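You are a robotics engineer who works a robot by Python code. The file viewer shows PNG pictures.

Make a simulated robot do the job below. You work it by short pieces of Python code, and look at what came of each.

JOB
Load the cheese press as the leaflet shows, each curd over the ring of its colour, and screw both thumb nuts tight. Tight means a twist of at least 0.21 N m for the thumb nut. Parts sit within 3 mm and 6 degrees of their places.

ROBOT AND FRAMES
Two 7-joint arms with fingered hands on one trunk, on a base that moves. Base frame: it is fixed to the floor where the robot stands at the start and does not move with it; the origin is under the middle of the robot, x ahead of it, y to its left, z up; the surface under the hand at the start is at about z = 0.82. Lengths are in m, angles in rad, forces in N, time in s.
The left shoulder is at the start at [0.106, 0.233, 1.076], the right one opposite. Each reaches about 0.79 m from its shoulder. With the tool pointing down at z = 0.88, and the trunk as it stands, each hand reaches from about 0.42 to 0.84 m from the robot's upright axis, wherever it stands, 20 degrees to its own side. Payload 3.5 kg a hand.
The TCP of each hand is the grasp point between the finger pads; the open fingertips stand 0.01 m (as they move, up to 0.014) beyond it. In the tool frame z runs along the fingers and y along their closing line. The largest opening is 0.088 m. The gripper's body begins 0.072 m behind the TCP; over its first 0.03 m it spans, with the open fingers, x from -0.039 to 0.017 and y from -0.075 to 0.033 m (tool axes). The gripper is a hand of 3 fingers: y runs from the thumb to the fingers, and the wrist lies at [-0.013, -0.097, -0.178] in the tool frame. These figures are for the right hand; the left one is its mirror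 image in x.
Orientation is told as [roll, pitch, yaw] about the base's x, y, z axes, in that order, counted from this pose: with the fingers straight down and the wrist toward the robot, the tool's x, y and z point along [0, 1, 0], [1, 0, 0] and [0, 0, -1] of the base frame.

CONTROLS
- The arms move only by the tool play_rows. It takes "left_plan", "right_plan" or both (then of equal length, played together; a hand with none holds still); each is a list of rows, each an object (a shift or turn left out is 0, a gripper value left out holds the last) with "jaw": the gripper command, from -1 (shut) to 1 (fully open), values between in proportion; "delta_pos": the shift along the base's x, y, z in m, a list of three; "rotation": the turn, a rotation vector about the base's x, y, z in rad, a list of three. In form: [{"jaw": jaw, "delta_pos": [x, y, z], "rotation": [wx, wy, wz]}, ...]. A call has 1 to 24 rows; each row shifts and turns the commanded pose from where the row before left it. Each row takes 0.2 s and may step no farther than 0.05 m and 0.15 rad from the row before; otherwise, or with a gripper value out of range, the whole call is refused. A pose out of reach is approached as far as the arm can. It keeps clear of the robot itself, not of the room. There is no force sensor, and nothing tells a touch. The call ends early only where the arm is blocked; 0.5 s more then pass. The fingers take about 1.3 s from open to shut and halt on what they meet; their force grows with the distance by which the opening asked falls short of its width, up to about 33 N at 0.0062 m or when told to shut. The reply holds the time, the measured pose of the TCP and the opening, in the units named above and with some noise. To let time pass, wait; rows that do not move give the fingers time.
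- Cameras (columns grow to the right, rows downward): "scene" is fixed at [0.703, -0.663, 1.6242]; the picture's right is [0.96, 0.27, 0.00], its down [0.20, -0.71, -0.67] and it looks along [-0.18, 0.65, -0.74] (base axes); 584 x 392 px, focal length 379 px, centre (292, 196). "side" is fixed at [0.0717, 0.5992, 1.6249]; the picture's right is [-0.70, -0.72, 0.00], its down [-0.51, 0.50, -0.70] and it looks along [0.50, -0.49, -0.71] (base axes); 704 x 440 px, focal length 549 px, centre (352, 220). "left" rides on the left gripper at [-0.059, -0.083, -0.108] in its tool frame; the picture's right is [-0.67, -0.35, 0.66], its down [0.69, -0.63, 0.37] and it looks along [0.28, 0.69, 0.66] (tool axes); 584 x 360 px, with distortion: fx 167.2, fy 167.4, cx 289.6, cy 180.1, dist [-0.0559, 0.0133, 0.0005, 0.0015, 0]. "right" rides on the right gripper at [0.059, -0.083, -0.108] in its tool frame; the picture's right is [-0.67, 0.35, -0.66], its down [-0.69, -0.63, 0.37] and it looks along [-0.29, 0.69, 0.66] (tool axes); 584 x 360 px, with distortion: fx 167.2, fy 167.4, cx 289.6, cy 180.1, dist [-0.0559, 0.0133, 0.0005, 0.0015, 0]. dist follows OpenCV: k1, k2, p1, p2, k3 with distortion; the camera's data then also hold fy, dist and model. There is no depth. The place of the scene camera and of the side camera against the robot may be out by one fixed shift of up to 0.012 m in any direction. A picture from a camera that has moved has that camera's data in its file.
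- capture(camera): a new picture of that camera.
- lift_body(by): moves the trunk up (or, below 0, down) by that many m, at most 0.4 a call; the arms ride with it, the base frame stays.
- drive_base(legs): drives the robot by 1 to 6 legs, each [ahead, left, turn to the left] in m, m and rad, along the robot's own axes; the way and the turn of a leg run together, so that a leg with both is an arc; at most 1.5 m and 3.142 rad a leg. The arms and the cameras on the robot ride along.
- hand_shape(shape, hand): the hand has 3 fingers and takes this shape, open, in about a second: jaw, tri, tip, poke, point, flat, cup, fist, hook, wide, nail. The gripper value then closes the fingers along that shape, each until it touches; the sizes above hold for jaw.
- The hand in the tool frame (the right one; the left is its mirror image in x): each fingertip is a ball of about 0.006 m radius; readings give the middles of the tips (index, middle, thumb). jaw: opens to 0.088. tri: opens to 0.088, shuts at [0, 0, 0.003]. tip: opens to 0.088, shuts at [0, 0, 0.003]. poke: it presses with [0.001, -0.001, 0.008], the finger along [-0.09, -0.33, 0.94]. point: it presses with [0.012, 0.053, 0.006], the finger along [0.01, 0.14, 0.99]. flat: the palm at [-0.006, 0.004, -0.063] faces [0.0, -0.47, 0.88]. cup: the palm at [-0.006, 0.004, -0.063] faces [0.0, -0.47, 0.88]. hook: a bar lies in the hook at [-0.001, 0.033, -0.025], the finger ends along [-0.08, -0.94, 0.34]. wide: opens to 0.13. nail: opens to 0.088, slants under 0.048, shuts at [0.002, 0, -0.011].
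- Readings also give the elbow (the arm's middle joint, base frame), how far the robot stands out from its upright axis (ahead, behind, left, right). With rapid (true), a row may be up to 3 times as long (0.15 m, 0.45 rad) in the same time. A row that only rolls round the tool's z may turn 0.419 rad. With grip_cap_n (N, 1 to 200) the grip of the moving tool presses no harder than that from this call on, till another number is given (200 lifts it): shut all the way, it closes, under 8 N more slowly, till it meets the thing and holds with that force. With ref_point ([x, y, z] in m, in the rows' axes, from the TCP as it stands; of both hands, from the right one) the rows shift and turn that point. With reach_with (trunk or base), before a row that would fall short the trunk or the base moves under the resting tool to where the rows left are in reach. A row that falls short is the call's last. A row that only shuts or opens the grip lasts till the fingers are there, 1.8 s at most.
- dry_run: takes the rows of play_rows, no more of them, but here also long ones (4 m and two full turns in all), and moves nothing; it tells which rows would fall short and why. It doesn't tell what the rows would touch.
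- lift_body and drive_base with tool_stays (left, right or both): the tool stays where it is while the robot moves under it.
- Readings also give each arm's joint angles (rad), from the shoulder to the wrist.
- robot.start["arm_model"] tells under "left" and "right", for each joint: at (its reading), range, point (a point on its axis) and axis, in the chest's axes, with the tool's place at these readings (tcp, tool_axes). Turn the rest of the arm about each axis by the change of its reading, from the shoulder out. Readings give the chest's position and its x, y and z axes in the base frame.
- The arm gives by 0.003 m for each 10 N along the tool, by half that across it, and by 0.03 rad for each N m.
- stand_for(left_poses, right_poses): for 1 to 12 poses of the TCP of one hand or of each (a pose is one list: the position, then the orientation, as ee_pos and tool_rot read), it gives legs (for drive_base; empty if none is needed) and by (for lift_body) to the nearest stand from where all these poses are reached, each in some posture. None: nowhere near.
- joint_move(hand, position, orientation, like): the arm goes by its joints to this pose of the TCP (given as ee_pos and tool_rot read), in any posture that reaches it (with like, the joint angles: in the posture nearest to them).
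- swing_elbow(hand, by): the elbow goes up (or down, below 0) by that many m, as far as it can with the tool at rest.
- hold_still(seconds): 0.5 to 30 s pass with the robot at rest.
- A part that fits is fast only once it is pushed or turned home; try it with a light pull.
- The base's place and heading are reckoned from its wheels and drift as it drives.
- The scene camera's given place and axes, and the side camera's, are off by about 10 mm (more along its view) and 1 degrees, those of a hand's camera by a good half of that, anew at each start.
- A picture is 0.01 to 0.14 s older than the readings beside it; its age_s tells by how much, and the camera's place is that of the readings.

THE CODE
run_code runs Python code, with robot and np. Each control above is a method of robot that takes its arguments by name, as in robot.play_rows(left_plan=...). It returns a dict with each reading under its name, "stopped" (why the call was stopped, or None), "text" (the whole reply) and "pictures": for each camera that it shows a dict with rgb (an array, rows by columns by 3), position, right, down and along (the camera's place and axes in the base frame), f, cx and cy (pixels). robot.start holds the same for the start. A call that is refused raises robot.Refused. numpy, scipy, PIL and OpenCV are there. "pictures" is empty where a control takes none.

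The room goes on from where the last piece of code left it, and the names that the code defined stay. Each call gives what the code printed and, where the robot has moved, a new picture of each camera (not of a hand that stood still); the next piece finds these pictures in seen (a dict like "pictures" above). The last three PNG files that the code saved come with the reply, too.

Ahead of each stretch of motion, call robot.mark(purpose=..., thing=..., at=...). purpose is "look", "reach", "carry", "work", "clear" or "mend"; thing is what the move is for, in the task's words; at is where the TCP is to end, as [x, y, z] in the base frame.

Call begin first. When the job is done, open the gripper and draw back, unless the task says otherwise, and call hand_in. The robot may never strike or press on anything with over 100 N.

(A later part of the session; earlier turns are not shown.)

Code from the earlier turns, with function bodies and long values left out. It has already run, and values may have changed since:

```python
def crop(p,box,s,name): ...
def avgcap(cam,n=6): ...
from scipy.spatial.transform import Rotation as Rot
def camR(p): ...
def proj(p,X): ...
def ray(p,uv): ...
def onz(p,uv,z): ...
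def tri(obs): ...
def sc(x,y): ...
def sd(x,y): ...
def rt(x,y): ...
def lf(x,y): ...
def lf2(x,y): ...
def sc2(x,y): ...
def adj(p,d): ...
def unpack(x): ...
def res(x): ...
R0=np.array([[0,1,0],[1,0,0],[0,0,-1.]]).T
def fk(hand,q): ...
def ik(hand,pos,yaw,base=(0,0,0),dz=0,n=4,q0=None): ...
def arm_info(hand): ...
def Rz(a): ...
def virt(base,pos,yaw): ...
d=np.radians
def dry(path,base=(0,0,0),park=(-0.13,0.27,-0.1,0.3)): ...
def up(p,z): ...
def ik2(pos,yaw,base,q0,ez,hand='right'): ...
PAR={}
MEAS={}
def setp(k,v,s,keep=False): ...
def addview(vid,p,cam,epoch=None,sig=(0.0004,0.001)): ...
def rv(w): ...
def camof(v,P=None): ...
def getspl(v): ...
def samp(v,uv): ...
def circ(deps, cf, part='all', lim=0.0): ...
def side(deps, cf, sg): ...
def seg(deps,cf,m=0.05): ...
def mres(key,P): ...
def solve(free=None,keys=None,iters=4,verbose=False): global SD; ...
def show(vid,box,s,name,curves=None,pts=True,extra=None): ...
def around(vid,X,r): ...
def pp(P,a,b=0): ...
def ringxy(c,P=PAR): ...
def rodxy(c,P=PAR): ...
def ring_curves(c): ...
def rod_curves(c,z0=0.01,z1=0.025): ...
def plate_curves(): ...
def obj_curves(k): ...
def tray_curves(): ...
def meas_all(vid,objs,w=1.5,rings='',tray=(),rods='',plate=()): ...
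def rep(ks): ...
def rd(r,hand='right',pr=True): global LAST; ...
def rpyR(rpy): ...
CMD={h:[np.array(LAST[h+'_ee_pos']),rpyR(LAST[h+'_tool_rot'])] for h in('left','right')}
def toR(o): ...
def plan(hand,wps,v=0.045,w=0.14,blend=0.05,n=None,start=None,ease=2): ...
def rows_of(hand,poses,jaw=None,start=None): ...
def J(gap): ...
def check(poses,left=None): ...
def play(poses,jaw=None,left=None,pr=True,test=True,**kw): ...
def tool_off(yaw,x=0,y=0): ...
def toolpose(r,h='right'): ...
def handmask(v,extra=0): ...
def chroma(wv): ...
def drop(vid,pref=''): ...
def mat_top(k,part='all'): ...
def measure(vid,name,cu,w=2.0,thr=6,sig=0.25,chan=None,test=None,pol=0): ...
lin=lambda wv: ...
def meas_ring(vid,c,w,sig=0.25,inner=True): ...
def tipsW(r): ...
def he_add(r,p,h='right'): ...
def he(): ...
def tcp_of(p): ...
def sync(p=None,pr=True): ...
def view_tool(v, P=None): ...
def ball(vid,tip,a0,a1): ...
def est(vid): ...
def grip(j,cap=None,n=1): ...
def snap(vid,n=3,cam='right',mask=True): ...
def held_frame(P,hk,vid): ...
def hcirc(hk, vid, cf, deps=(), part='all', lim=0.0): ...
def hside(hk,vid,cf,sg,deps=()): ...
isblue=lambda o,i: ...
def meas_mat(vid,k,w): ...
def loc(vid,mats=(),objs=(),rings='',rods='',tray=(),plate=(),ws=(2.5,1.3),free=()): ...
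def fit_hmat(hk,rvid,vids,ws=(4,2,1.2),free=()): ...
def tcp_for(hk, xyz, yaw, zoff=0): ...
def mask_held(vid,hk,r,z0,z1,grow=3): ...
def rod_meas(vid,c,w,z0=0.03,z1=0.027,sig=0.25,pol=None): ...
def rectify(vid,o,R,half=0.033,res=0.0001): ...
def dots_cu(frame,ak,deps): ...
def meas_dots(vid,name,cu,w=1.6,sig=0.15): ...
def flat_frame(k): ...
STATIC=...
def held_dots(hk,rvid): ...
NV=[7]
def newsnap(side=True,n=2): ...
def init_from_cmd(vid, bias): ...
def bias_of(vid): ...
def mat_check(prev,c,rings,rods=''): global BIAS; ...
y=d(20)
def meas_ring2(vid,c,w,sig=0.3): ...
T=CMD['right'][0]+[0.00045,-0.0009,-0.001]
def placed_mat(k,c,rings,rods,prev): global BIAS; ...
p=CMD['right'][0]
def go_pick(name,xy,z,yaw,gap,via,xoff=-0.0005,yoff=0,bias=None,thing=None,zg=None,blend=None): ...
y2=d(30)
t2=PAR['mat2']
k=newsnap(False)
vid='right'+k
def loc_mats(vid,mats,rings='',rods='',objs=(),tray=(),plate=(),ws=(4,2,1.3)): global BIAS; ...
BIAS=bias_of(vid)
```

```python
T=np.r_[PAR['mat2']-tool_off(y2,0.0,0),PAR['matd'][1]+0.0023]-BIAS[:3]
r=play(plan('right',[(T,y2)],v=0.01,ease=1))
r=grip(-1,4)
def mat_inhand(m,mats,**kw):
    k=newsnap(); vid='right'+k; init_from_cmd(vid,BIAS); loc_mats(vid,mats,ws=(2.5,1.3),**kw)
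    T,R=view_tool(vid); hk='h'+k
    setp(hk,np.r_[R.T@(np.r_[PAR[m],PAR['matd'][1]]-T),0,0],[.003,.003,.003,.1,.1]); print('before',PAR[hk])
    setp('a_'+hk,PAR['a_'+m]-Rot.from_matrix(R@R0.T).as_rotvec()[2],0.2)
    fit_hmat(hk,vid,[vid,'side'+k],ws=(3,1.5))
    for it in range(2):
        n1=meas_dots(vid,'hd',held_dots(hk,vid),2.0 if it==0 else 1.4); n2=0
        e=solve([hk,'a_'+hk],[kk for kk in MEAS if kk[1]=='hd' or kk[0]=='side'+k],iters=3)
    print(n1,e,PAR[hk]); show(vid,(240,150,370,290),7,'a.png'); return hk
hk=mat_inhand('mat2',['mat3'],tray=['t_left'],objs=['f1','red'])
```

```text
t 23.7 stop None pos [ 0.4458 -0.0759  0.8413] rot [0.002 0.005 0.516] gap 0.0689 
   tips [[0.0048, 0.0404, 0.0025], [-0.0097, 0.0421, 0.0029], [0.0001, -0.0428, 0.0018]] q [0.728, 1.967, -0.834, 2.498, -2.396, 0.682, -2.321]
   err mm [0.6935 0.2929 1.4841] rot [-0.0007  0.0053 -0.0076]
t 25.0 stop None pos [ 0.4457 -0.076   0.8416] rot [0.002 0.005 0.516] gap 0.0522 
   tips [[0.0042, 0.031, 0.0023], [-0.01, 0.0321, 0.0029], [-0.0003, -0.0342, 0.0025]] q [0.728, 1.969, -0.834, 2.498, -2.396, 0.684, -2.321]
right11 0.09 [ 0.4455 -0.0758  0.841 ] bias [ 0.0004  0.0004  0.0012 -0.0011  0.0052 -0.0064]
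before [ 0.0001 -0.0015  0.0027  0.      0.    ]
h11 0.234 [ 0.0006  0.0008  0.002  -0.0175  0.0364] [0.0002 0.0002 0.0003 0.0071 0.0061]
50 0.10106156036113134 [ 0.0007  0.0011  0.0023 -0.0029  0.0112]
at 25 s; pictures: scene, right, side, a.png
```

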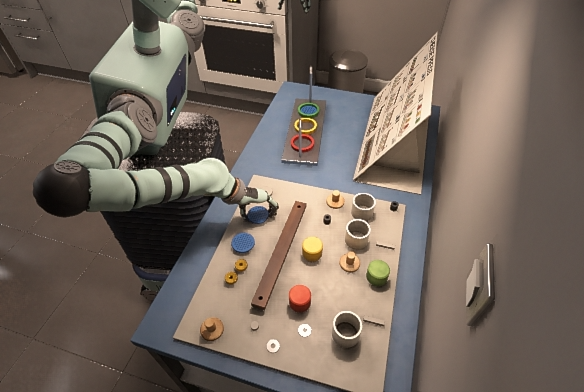

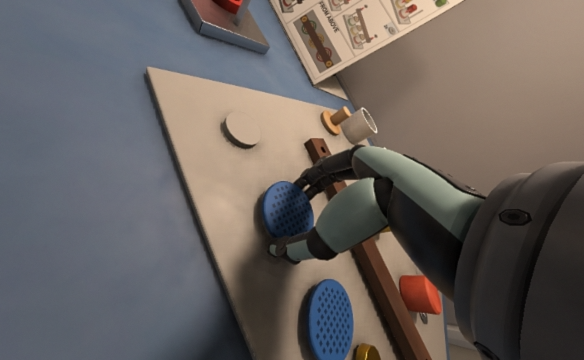

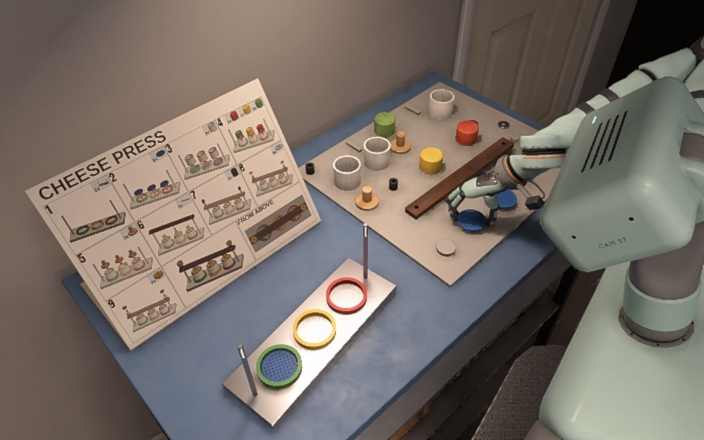

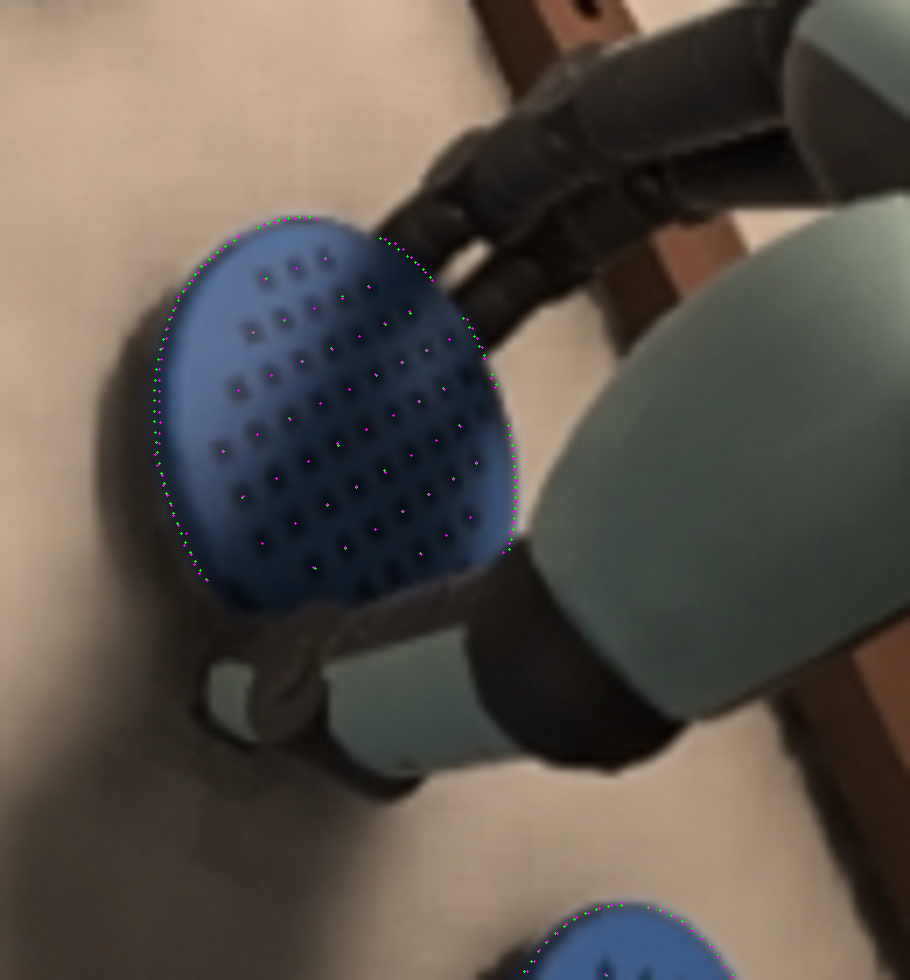

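```python
def newsnap(side=True,n=2):
    NV[0]+=1; k=str(NV[0]); v=snap('right'+k,n)
    if side:
        for c in('side','scene'): s=snap(c+k,n+1,c); s['rv']='right'+k
    return k
def mat_check(prev,c,rings,rods=''):
    global BIAS
    k=newsnap(); rvid='right'+k; hk='h'+k
    init_from_cmd(rvid,BIAS)
    setp(hk,PAR[prev],[0.003,0.003,0.003,0.05,0.05]); setp('a_'+hk,PAR['a_'+prev],0.2)
    mask_held(rvid,hk,0.029,-0.004,0)
    for w in (4,2,1.3):
        for cc in rings: (meas_ring if w>3 else meas_ring2)(rvid,cc,w)
        for cc in rods: rod_meas(rvid,cc,w)
        solve(['v_'+rvid],iters=3)
    BIAS=bias_of(rvid)
    fit_hmat(hk,rvid,[rvid,'side'+k,'scene'+k],ws=(4,2,1.3))
    for it in range(2):
        n1=meas_dots(rvid,'hd',held_dots(hk,rvid),2.0 if it==0 else 1.4); n2=meas_dots('side'+k,'hd',held_dots(hk,rvid),1.2,0.2)
        e=solve([hk,'a_'+hk],[kk for kk in MEAS if kk[1]=='hd' or kk[0]=='scene'+k],iters=3)
    o,R=held_frame(PAR,hk,rvid); off=o[:2]-ringxy(c)
    print(k,'dots',n1,n2,round(e,3),PAR[hk],'tcp',view_tool(rvid)[0],'bias',BIAS,'\n  mat',o,R[:,2],'off mm',off*1000)
    show('right'+k,(225,130,365,310),6,'a.png'); show('side'+k,around('side'+k,o,40),11,'b.png'); show('scene'+k,around('scene'+k,o,25),16,'c.png')
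    return k,off
y=d(25); g=ringxy('y'); BIAS=np.array([0.0005,0.0003,0.0022,0.004,0,-0.001]); T=tcp_for(hk,[*g,0.866],y)-BIAS[:3]; p=CMD['right'][0]
robot.mark(purpose='carry',thing='second drain mat',at=[float(T[0]),float(T[1]),0.857])
a=plan('right',[([p[0],p[1],0.91],y2),([0.48,0.08,1.015],d(28)),([T[0],T[1],1.015],y),(T,y)],blend=[0.04,0.05,0.06],ease=3)
print(len(a)); r=play(a)
k,off=mat_check(hk,'y','gyr','B')
```

```text
17
t 28.9 stop None pos [0.4759 0.3098 0.8662] rot [0.001 0.001 0.433] gap 0.0514 
   tips [[0.0062, 0.0318, 0.0036], [-0.0105, 0.0314, 0.0026], [-0.0003, -0.0342, 0.0025]] q [1.874, 0.538, -1.497, 1.841, -2.637, 1.557, -2.002]
   err mm [-0.7325  0.0367  0.096 ] rot [ 0.0005  0.0013 -0.0033]
h12 0.168 [ 0.0005  0.002   0.0028 -0.0041  0.0066] [0.0001 0.0002 0.0002 0.0062 0.0065]
12 dots 54 32 0.093 [0.0004 0.0021 0.0029 0.0017 0.0045] tcp [0.4763 0.3094 0.8668] bias [-0.0003 -0.0004  0.0007  0.0007  0.0035  0.0002] 
  mat [0.478  0.3107 0.8639] [ 0.0069 -0.004   1.    ] off mm [ 0.2227 -0.4808]
at 29 s; pictures: scene, right, side, a.png, b.png, c.png
```

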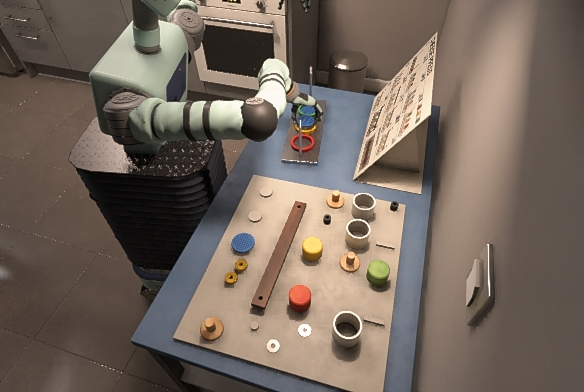

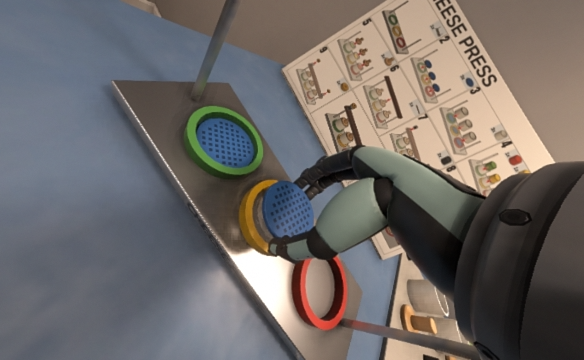

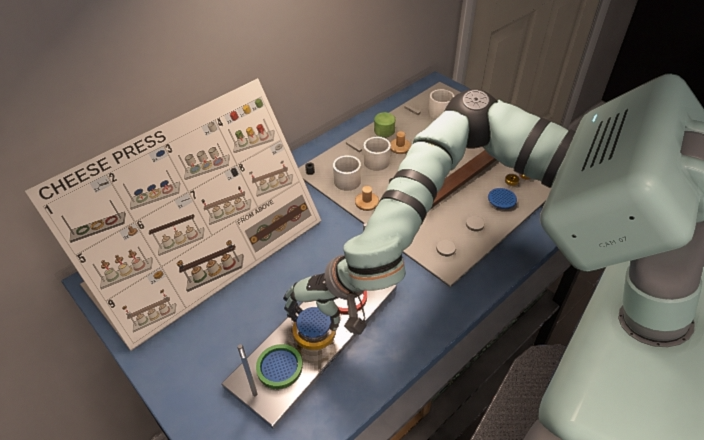

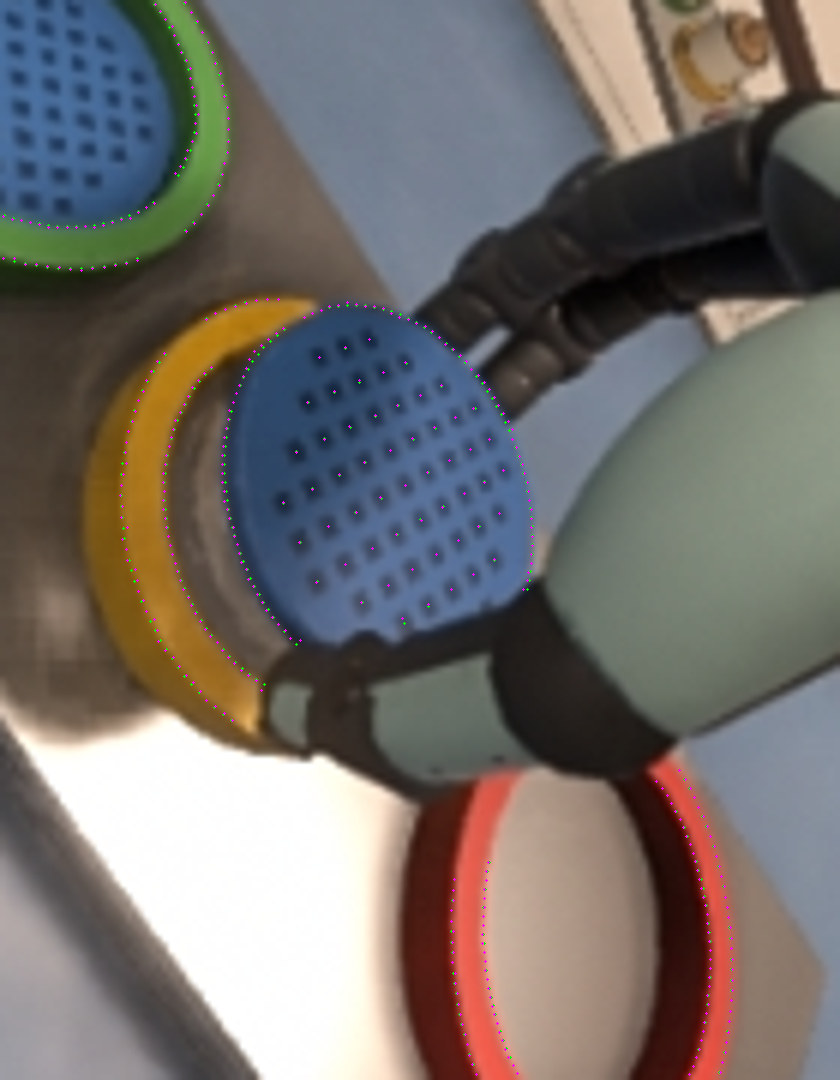

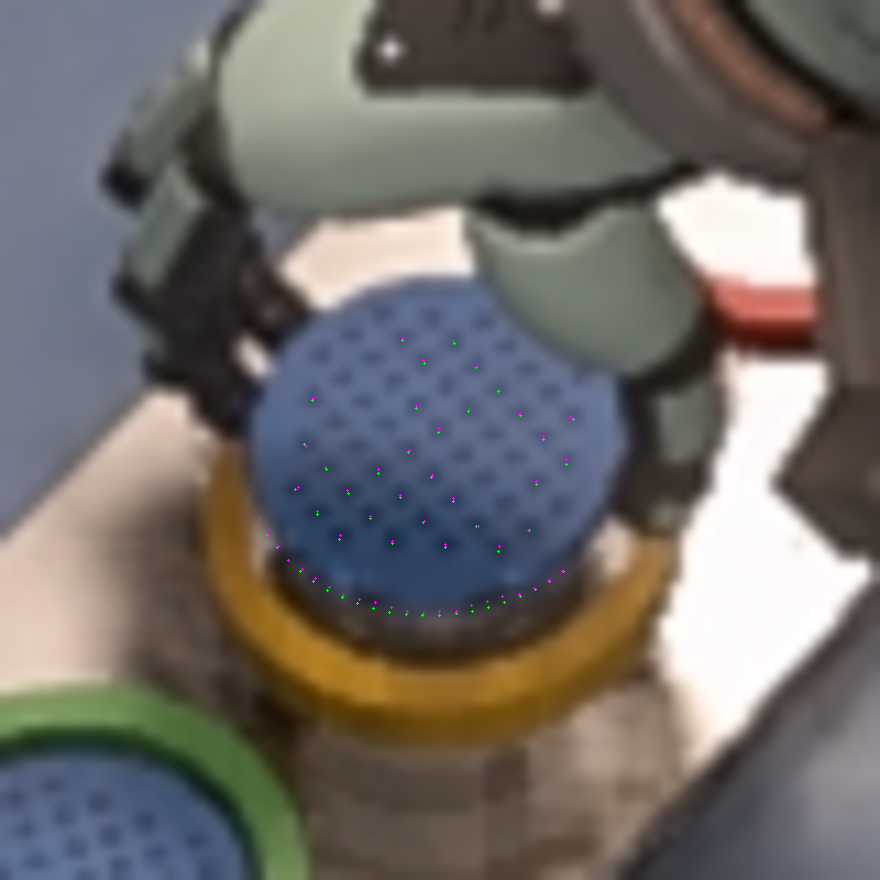

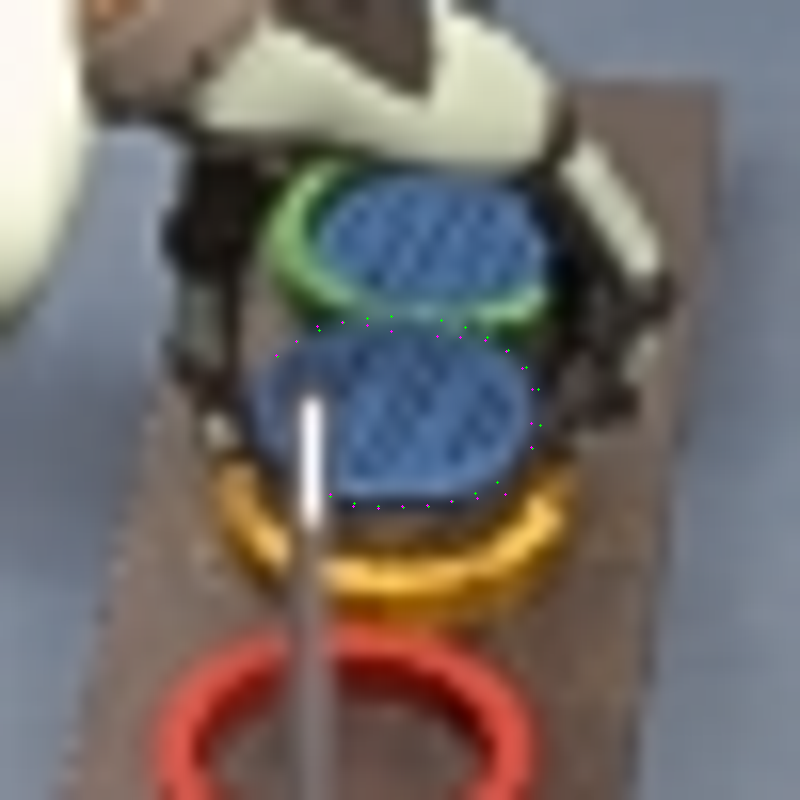

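```python
def lower(dxy,z,vid,yaw,v=0.007,jaw=None,**kw):
    T=CMD['right'][0]+np.r_[dxy,z-view_tool(vid)[0][2]]
    return play(plan('right',[(T,yaw)],v=v,ease=1),jaw,test=False,**kw)
def release(gap,thing):
    robot.mark(purpose='clear',thing=thing,at=[float(x) for x in CMD['right'][0]])
    return rd(robot.play_rows(right_plan=[{'jaw':J(gap)}]))
r=lower(-off+[-0.0002,0],0.857,'right'+k,y)
r=release(0.070,'second drain mat')
prev='h'+k; k=newsnap(); placed_mat(k,'y','gyr','B',prev)
show('right'+k,(180,90,365,310),5,'a.png');
p=CMD['right'][0]
for yy in (-50,0,10,20,30):
    y2=d(yy); t2=PAR['mat3']
    a=plan('right',[([p[0],p[1],1.01],y),([0.50,0.10,1.01],(y+y2)/2 if yy>-1 else d(-15)),([*t2,0.93],y2),([*t2,0.84],y2)],blend=[0.05,0.06,0.04],ease=3)
    print(yy,len(a),check(a)[:230])
```

```text
t 29.8 stop None pos [0.4764 0.3122 0.8574] rot [0.003 0.002 0.436] gap 0.0514 
   tips [[0.0062, 0.0318, 0.0036], [-0.0094, 0.0307, 0.0032], [-0.0003, -0.0342, 0.0025]] q [1.861, 0.525, -1.508, 1.827, -2.651, 1.546, -1.993]
   err mm [0.1902 1.956  1.1136] rot [ 0.0019  0.0031 -0.0003]
t 31.0 stop None pos [0.4766 0.3119 0.8561] rot [0.002 0.002 0.434] gap 0.0694 
   tips [[0.0055, 0.0398, 0.0026], [-0.009, 0.0428, 0.0032], [0.0002, -0.0409, 0.001]] q [1.859, 0.525, -1.51, 1.829, -2.651, 1.546, -1.993]
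dots 53 26 0.093 mat top [0.478  0.3117 0.8389] normal [-0.0022  0.0026  1.    ] off mm [0.1797 0.5252] plate 0.8333918758664652 bias [ 0.0008  0.0009  0.0002 -0.      0.0038 -0.0003]
-50 19 every row is in reach
0 19 every row is in reach
10 19 every row is in reach
20 19 every row is in reach
30 19 right hand would fall short: row 15, 16 (row 15: joint 7 at its end (1 is at the shoulder); short by 0.021 m and 0.0 rad; another posture of the arm reaches the last pose; with reach_with the robot looks for a place from which the
at 31 s; pictures: scene, right, side, a.png
```

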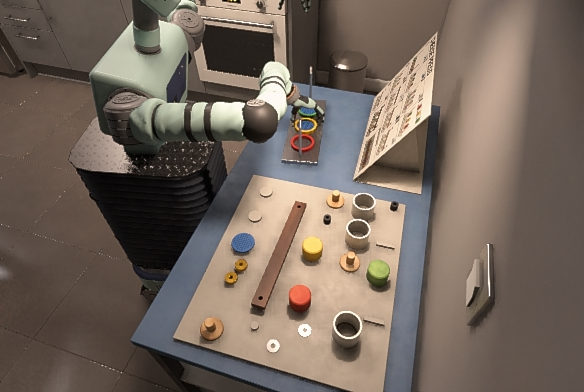

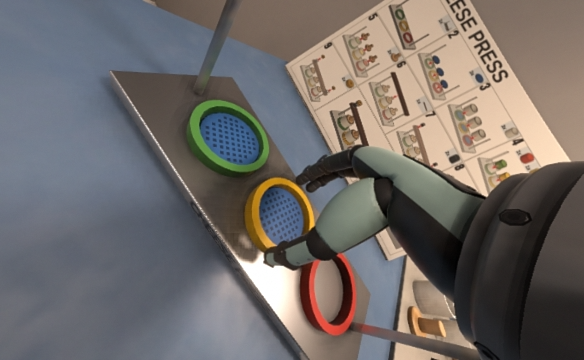

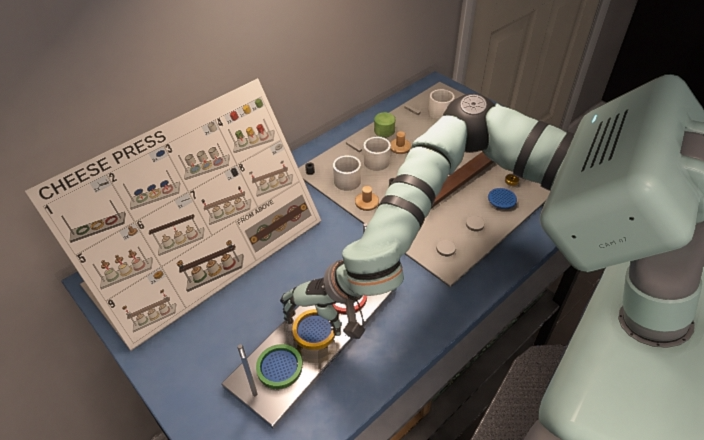

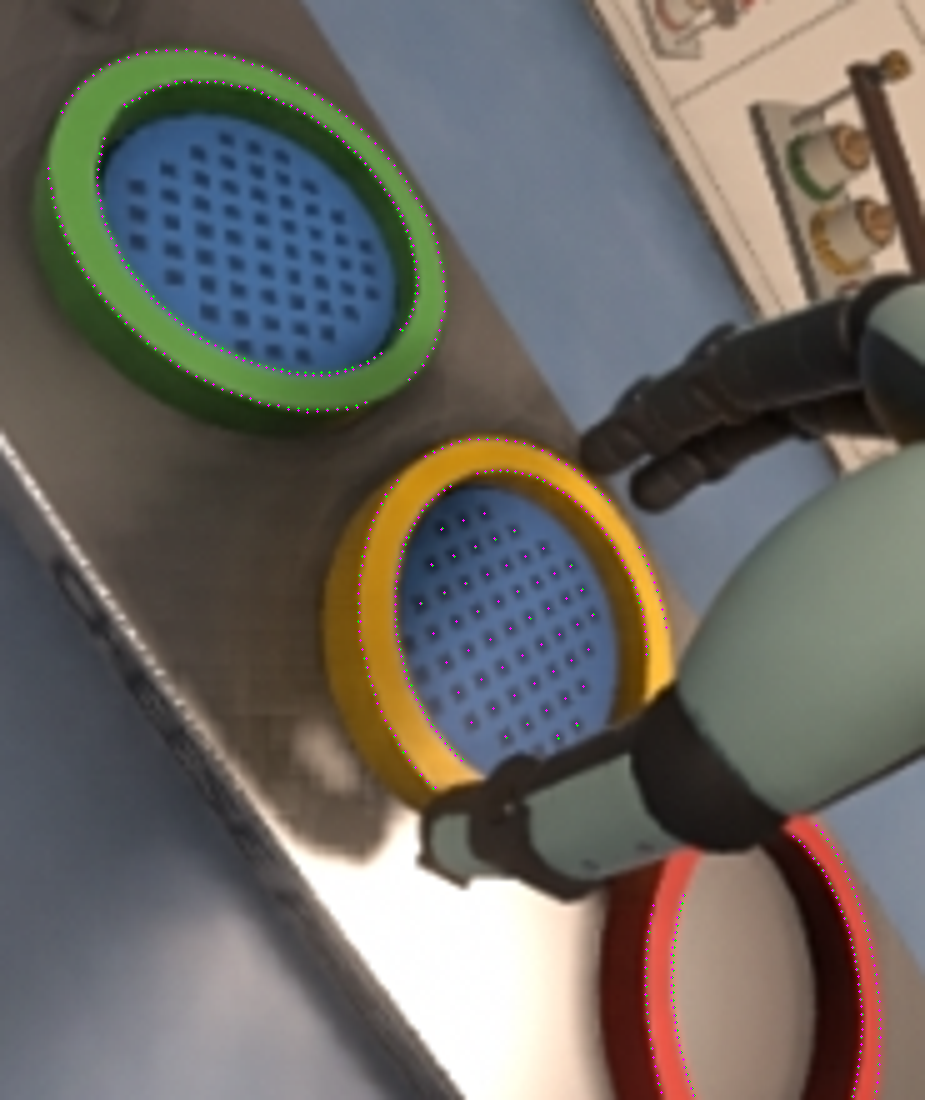

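```python
y2=d(8); t2=PAR['mat3']
r=go_pick('third drain mat',t2,0.856,y2,0.070,[([p[0],p[1],1.01],y),([0.50,0.10,1.01],d(16)),([*t2,0.93],y2)],zg=0.84,blend=[0.05,0.06,0.04])
k=newsnap(False); vid='right'+k
BIAS=np.zeros(6); init_from_cmd(vid,BIAS)
loc_mats(vid,['mat3'],'','',tray=['t_left'],objs=['f1','sp1','m1'])
print(solve(None,STATIC(),3)); BIAS=bias_of(vid); print(view_tool(vid)[0],BIAS); rep(['mat3','matd','cam_right','zt','press','pd','ring'])
show(vid,(200,0,480,360),3.3,'a.png');
```

```text
t 35.5 stop None pos [ 0.4408 -0.1675  0.8558] rot [ 0.003 -0.002  0.134] gap 0.0688 
   tips [[0.0047, 0.0398, 0.0033], [-0.0093, 0.0417, 0.0038], [0.0002, -0.0409, 0.001]] q [0.993, 2.236, -1.248, 2.499, -2.482, 0.586, -2.004]
   err mm [ 1.5152  0.5874 -0.2   ] rot [ 0.0032 -0.0016 -0.0056]
right14 0.079 [ 0.44   -0.1678  0.8577] bias [ 0.0007  0.0003  0.0017  0.0056 -0.001  -0.0062]
0.13115180794420725
[ 0.4403 -0.1679  0.8577] [ 0.001   0.0002  0.0017  0.0053 -0.0017 -0.0061]
mat3 [ 0.4393 -0.1687] +- [0.0008 0.0004]
matd [ 0.0287  0.8385 -0.0009] +- [0.0001 0.0006 0.0005]
cam_right [-0.0056 -0.0008  0.0007 -0.0016 -0.0049  0.0051] +- [0.0003 0.0003 0.001  0.0008 0.0007 0.0008]
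zt [0.8268] +- [0.0006]
press [0.4774 0.3111 1.7034] +- [0.0008 0.0003 0.0011]
pd [0.0852 0.1403 0.8335 0.9722] +- [0.0001 0.0001 0.0006 0.005 ]
ring [0.0361 0.0295 0.8471] +- [0.     0.     0.0006]
at 35 s; pictures: scene, right, side, a.png
```

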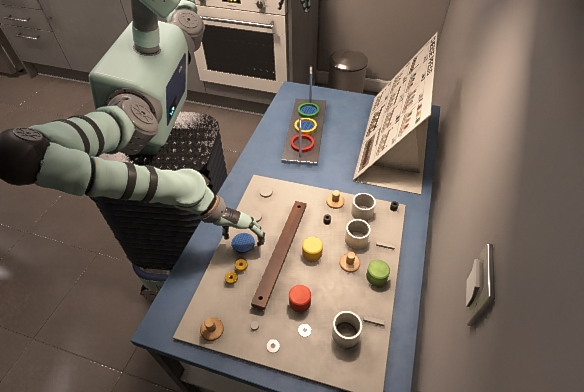

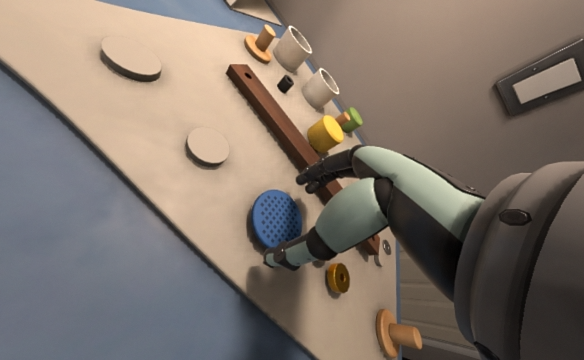

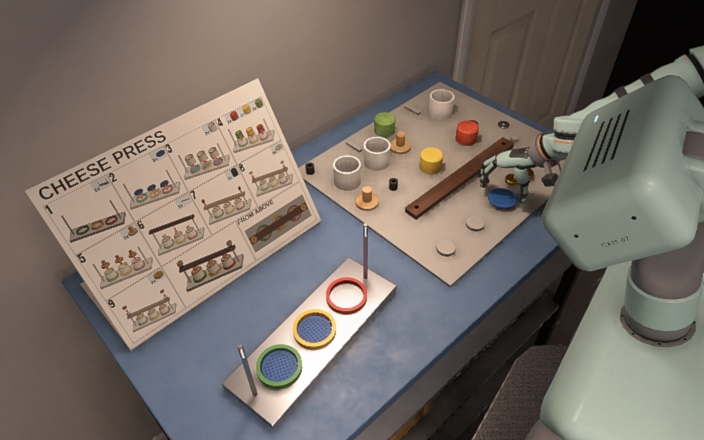

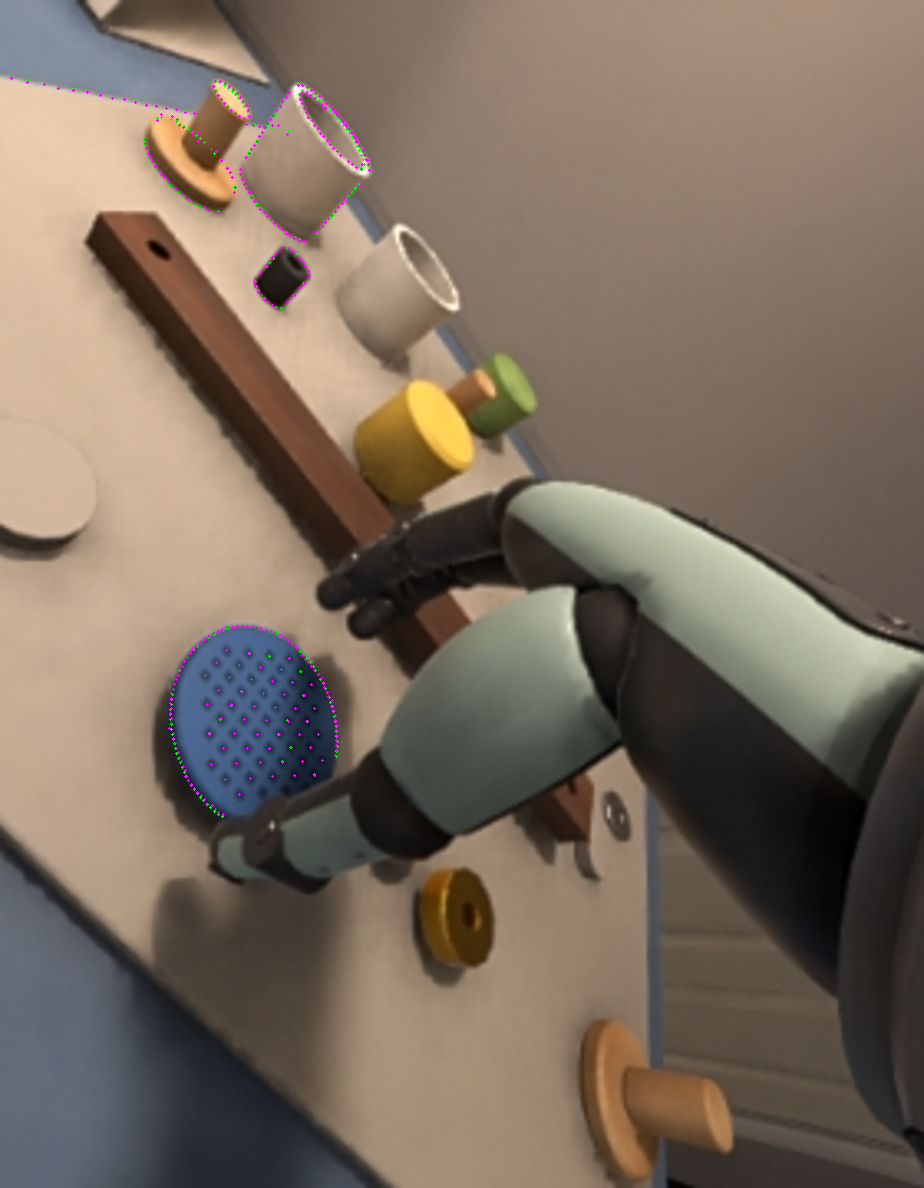

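```python
T=np.r_[PAR['mat3']-tool_off(y2,0.0,0.0005),PAR['matd'][1]+0.0023]-BIAS[:3]
r=play(plan('right',[(T,y2)],v=0.01,ease=1))
r=grip(-1,4)
hk=mat_inhand('mat3',[],objs=['f1','sp1','m1','m2','f3'])
p=CMD['right'][0]
for yy in (-10,-5,0):
    y=d(yy); g=ringxy('r'); T=tcp_for(hk,[*g,0.866],y)
    a=plan('right',[([p[0],p[1],0.91],y2),([0.50,0.06,1.015],d(5)),([T[0],T[1]+0.008,1.015],y),(T+[0,0.004,0.05],y),(T,y)],blend=[0.04,0.05,0.025,0.02],ease=3)
    print(yy,len(a),check(a)[:200])
print(np.array([x[0] for x in a]))
```

```text
t 36.4 stop None pos [ 0.4376 -0.1678  0.8405] rot [ 0.004 -0.001  0.132] gap 0.0688 
   tips [[0.0047, 0.0398, 0.0033], [-0.0093, 0.0417, 0.0038], [0.0002, -0.0409, 0.001]] q [0.993, 2.194, -1.307, 2.498, -2.618, 0.6, -1.915]
   err mm [-0.261   1.1539  1.3289] rot [ 0.0041 -0.0004 -0.0076]
t 37.7 stop None pos [ 0.4376 -0.1677  0.8407] rot [ 0.003 -0.002  0.135] gap 0.0522 
   tips [[0.0052, 0.032, 0.0025], [-0.0094, 0.0316, 0.0031], [-0.0008, -0.0334, 0.0023]] q [0.993, 2.194, -1.307, 2.498, -2.618, 0.6, -1.916]
right15 0.195 [ 0.4388 -0.1682  0.8402] bias [ 0.0009  0.0007  0.001   0.0032 -0.0021 -0.0053]
before [-0.0006  0.0005  0.0016  0.      0.    ]
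h15 0.283 [-0.0005  0.0005  0.0015  0.0122  0.0228] [0.0002 0.0003 0.0003 0.0072 0.0073]
50 0.10337586481303163 [-0.0003  0.0002  0.0015  0.0055  0.0098]
-10 18 every row is in reach
-5 18 every row is in reach
0 18 every row is in reach
[[ 0.4379 -0.169   0.8497]
 [ 0.4379 -0.169   0.8708]
 [ 0.4396 -0.1624  0.9013]
 [ 0.4481 -0.1313  0.9273]
 [ 0.4582 -0.094   0.9444]
 [ 0.4683 -0.0568  0.9614]
 [ 0.4784 -0.0196  0.9785]
 [ 0.4885  0.0177  0.9956]
 [ 0.4957  0.057   1.0089]
 [ 0.4972  0.0987  1.0147]
 [ 0.4946  0.1408  1.015 ]
 [ 0.4918  0.1829  1.015 ]
 [ 0.4891  0.2245  1.0118]
 [ 0.4884  0.2332  0.9729]
 [ 0.4884  0.2314  0.9307]
 [ 0.4884  0.2294  0.8991]
 [ 0.4884  0.2278  0.8781]
 [ 0.4884  0.2269  0.8675]]
at 38 s; pictures: scene, right, side, a.png
```

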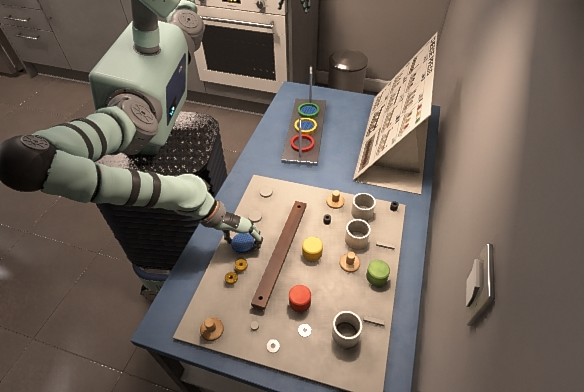

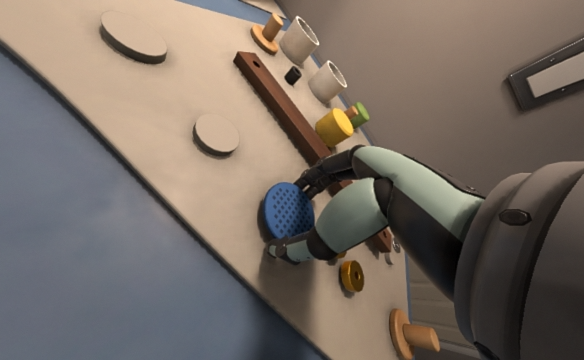

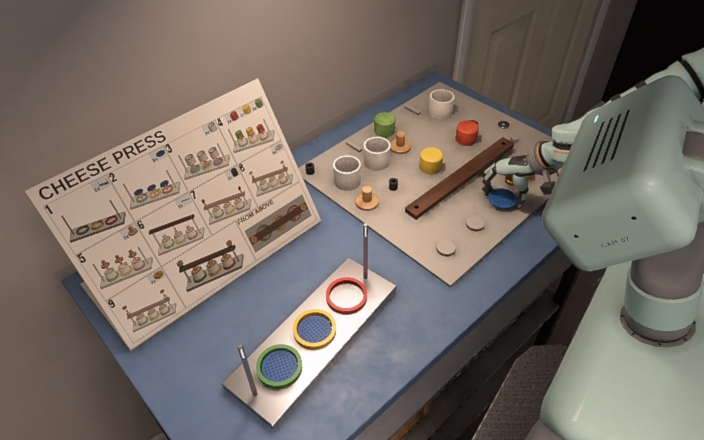

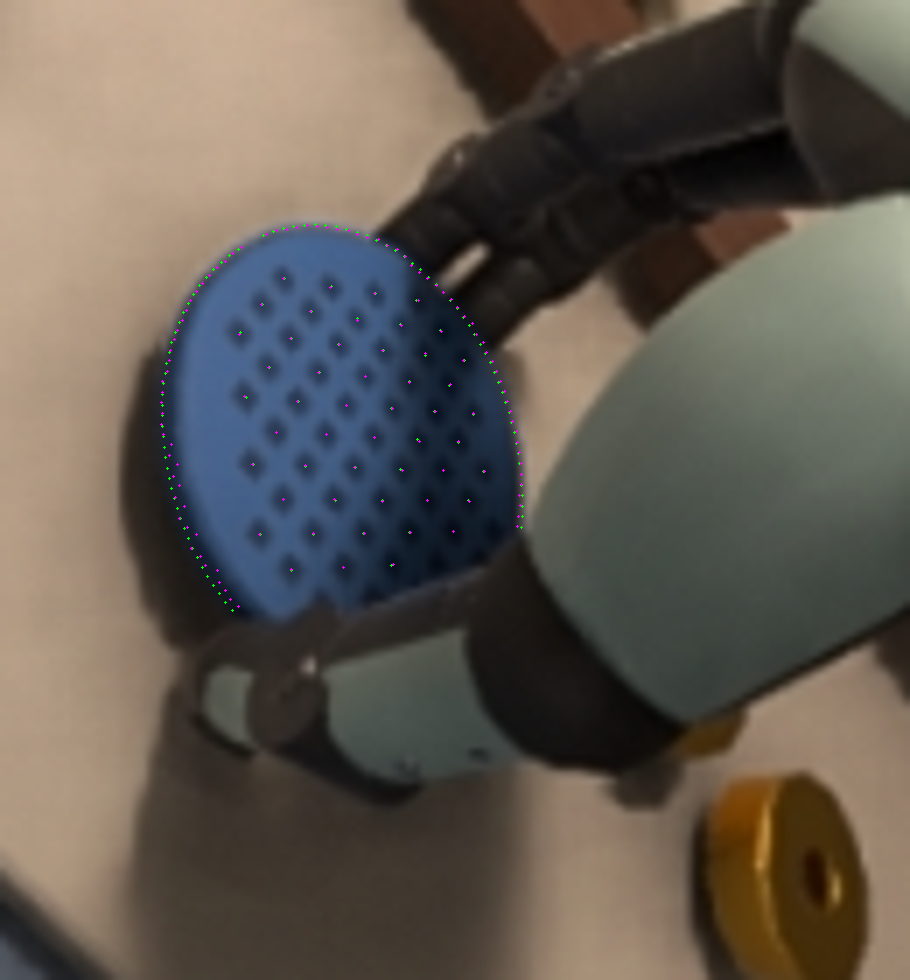

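```python
y=d(-3); g=ringxy('r'); BIAS=np.array([0.0003,0.0003,0.001,0.002,0.002,-0.001]); T=tcp_for(hk,[*g,0.866],y)-BIAS[:3]
robot.mark(purpose='carry',thing='third drain mat',at=[float(T[0]),float(T[1]),0.857])
a=plan('right',[([p[0],p[1],0.91],y2),([0.50,0.06,1.015],d(4)),([T[0],T[1]+0.01,1.015],y),(T+[0,0.005,0.05],y),(T,y)],blend=[0.04,0.05,0.03,0.02],ease=3,v=0.042)
r=play(a)
k,off=mat_check(hk,'r','gyr','B')
```

```text
t 42.3 stop None pos [0.4874 0.2264 0.8657] rot [ 0.004 -0.002 -0.055] gap 0.0518 
   tips [[0.0052, 0.032, 0.0025], [-0.0102, 0.0306, 0.0022], [0.0003, -0.0333, 0.0019]] q [1.972, 0.654, -1.635, 1.984, -2.63, 1.798, -1.63]
   err mm [-0.7152 -0.2296 -0.8461] rot [ 0.0039 -0.0022 -0.0026]
h16 0.202 [-0.0009  0.001   0.0021 -0.0032  0.0145] [0.0002 0.0002 0.0003 0.0068 0.0077]
16 dots 52 19 0.098 [-0.0006  0.0014  0.0022  0.0034  0.011 ] tcp [0.4874 0.2269 0.8667] bias [-0.0007  0.0002  0.0002  0.0011 -0.0018  0.0001] 
  mat [0.4888 0.2262 0.8645] [ 0.0011 -0.0122  0.9999] off mm [ 0.1309 -0.3524]
at 42 s; pictures: scene, right, side, a.png, b.png, c.png
```

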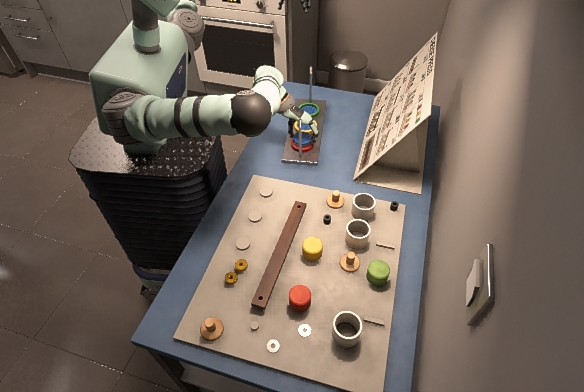

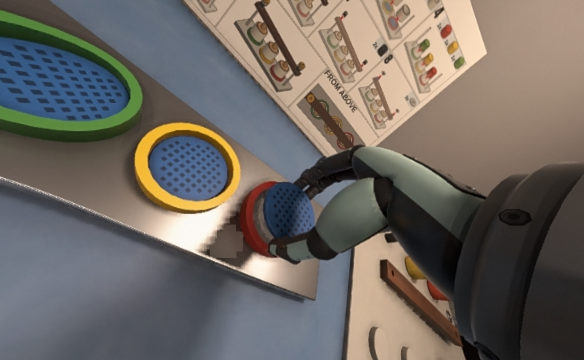

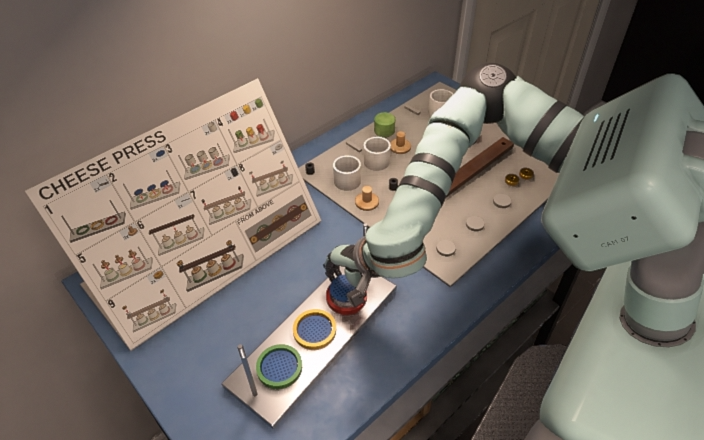

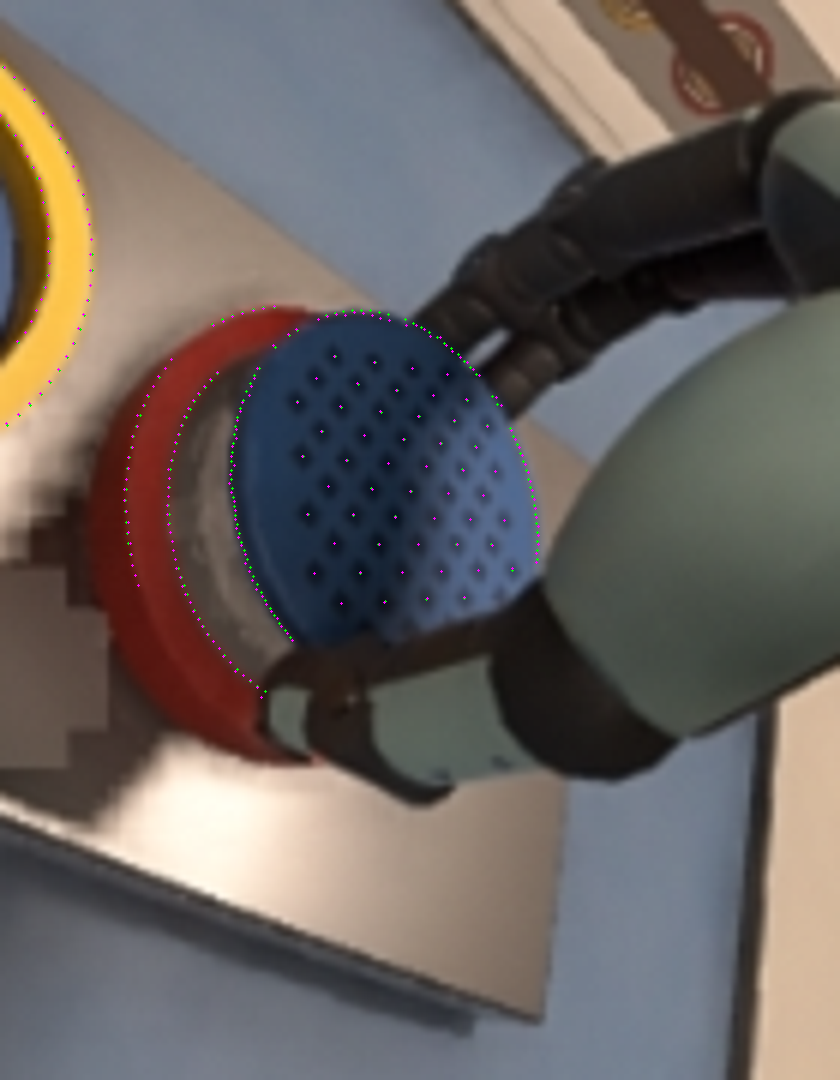

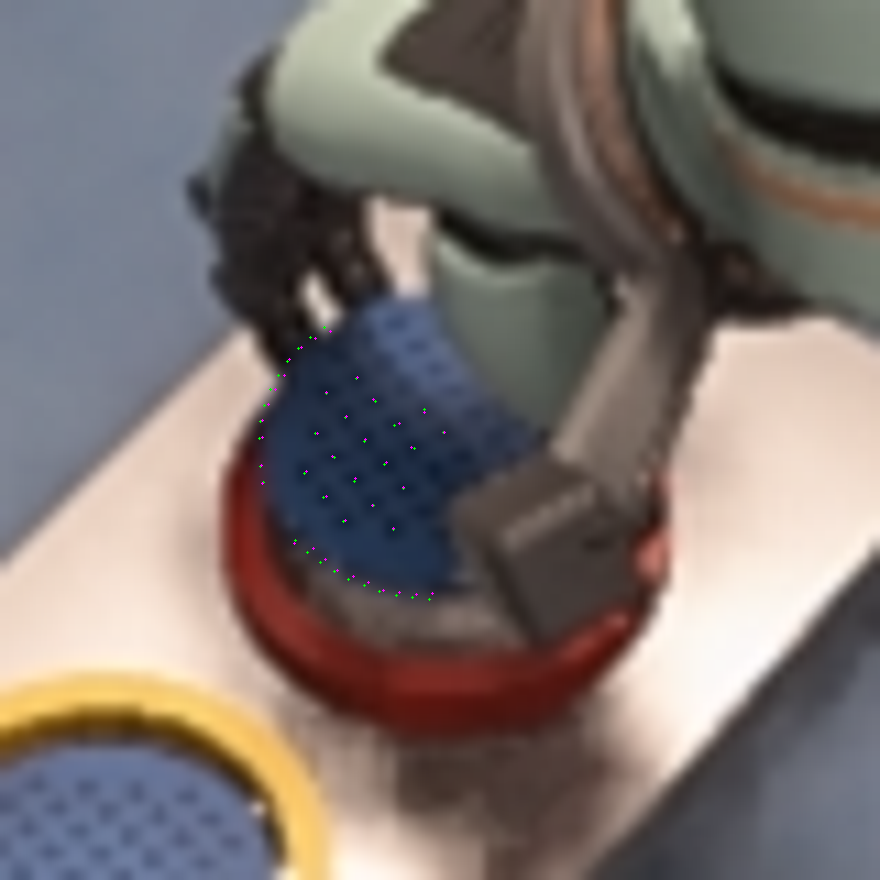

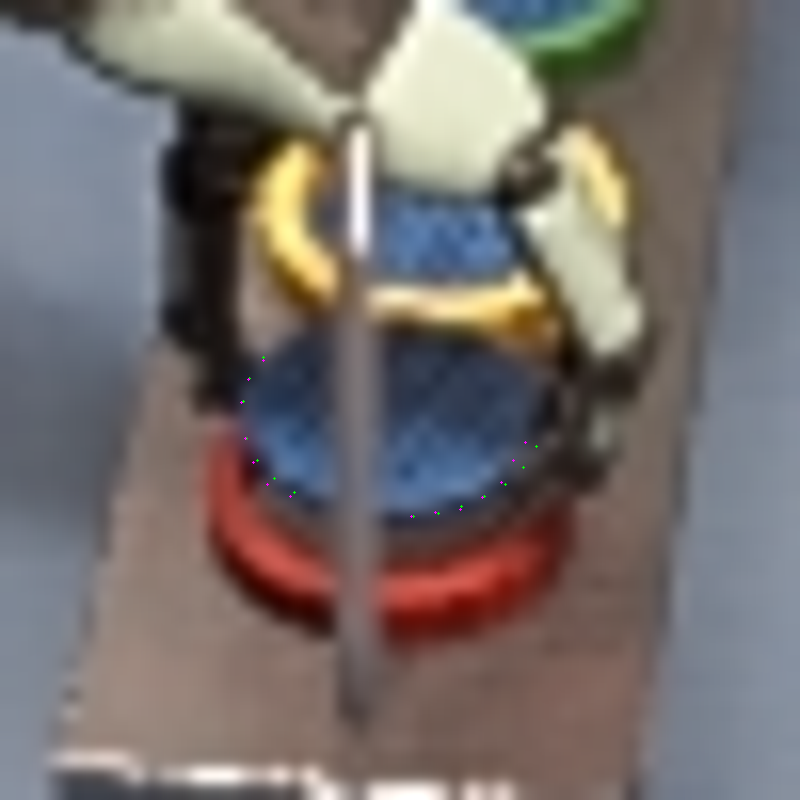

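```python
r=lower(np.array([-0.0005,0.0]),0.8572,'right'+k,y)
r=release(0.070,'third drain mat')
prev='h'+k; k=newsnap(); placed_mat(k,'r','gyr','B',prev)
show('right'+k,(100,90,365,310),4,'a.png');
print(solve(None,STATIC(),3)); rep(['cam_right','zt','press','pd','ring','mould','m1','m2','m3'])
p=CMD['right'][0]
for m,ys in [('m1',(-15,0,10)),('m2',(-20,-10,0)),('m3',(-45,-35,-25))]:
  for yy in ys:
    y2=d(yy); t2=PAR[m]
    a=plan('right',[([p[0],p[1]+0.005,1.01],y),([0.58,0.12,1.01],(y+y2)/2),([*t2,0.95],y2),([*t2,0.855],y2)],blend=[0.03,0.06,0.04],ease=3)
    print(m,yy,len(a),check(a)[:150])
```

```text
t 43.4 stop None pos [0.4878 0.2274 0.8588] rot [ 0.002 -0.002 -0.055] gap 0.0517 
   tips [[0.0052, 0.032, 0.0025], [-0.0102, 0.0306, 0.0022], [0.0003, -0.0333, 0.0019]] q [2.011, 0.644, -1.693, 1.983, -2.594, 1.738, -1.571]
   err mm [0.1848 0.7704 1.7832] rot [ 0.0019 -0.0021 -0.0026]
t 44.5 stop None pos [0.4882 0.2275 0.8586] rot [ 0.002 -0.002 -0.055] gap 0.0691 
   tips [[0.0052, 0.0407, 0.0031], [-0.009, 0.0399, 0.0029], [-0.0001, -0.042, 0.001]] q [2.009, 0.644, -1.691, 1.981, -2.594, 1.738, -1.573]
dots 51 7 0.091 mat top [0.4888 0.2263 0.839 ] normal [-0.0022 -0.0017  1.    ] off mm [ 0.2088 -0.2641] plate 0.8334560942201494 bias [ 0.0004  0.0006  0.0013  0.0003 -0.0007 -0.0003]
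0.13142227768068324
cam_right [-0.0057 -0.0007  0.0007 -0.0014 -0.0044  0.0046] +- [0.0003 0.0003 0.0008 0.0008 0.0006 0.0008]
zt [0.827] +- [0.0006]
press [0.4771 0.311  1.7035] +- [0.0007 0.0003 0.001 ]
pd [0.0852 0.1402 0.8335 0.9723] +- [0.0001 0.0001 0.0006 0.005 ]
ring [0.0361 0.0295 0.8472] +- [0.     0.     0.0006]
mould [0.0287 0.0246 0.8754] +- [0.     0.0001 0.0006]
m1 [0.7093 0.01  ] +- [0.0007 0.0003]
m2 [ 0.7083 -0.08  ] +- [0.0007 0.0004]
m3 [ 0.7257 -0.3229] +- [0.0008 0.0005]
m1 -15 16 every row is in reach
m1 0 16 every row is in reach
m1 10 16 every row is in reach
m2 -20 17 every row is in reach
m2 -10 17 every row is in reach
m2 0 17 every row is in reach
m3 -45 22 every row is in reach
m3 -35 22 every row is in reach
m3 -25 22 every row is in reach
at 45 s; pictures: scene, right, side, a.png
```

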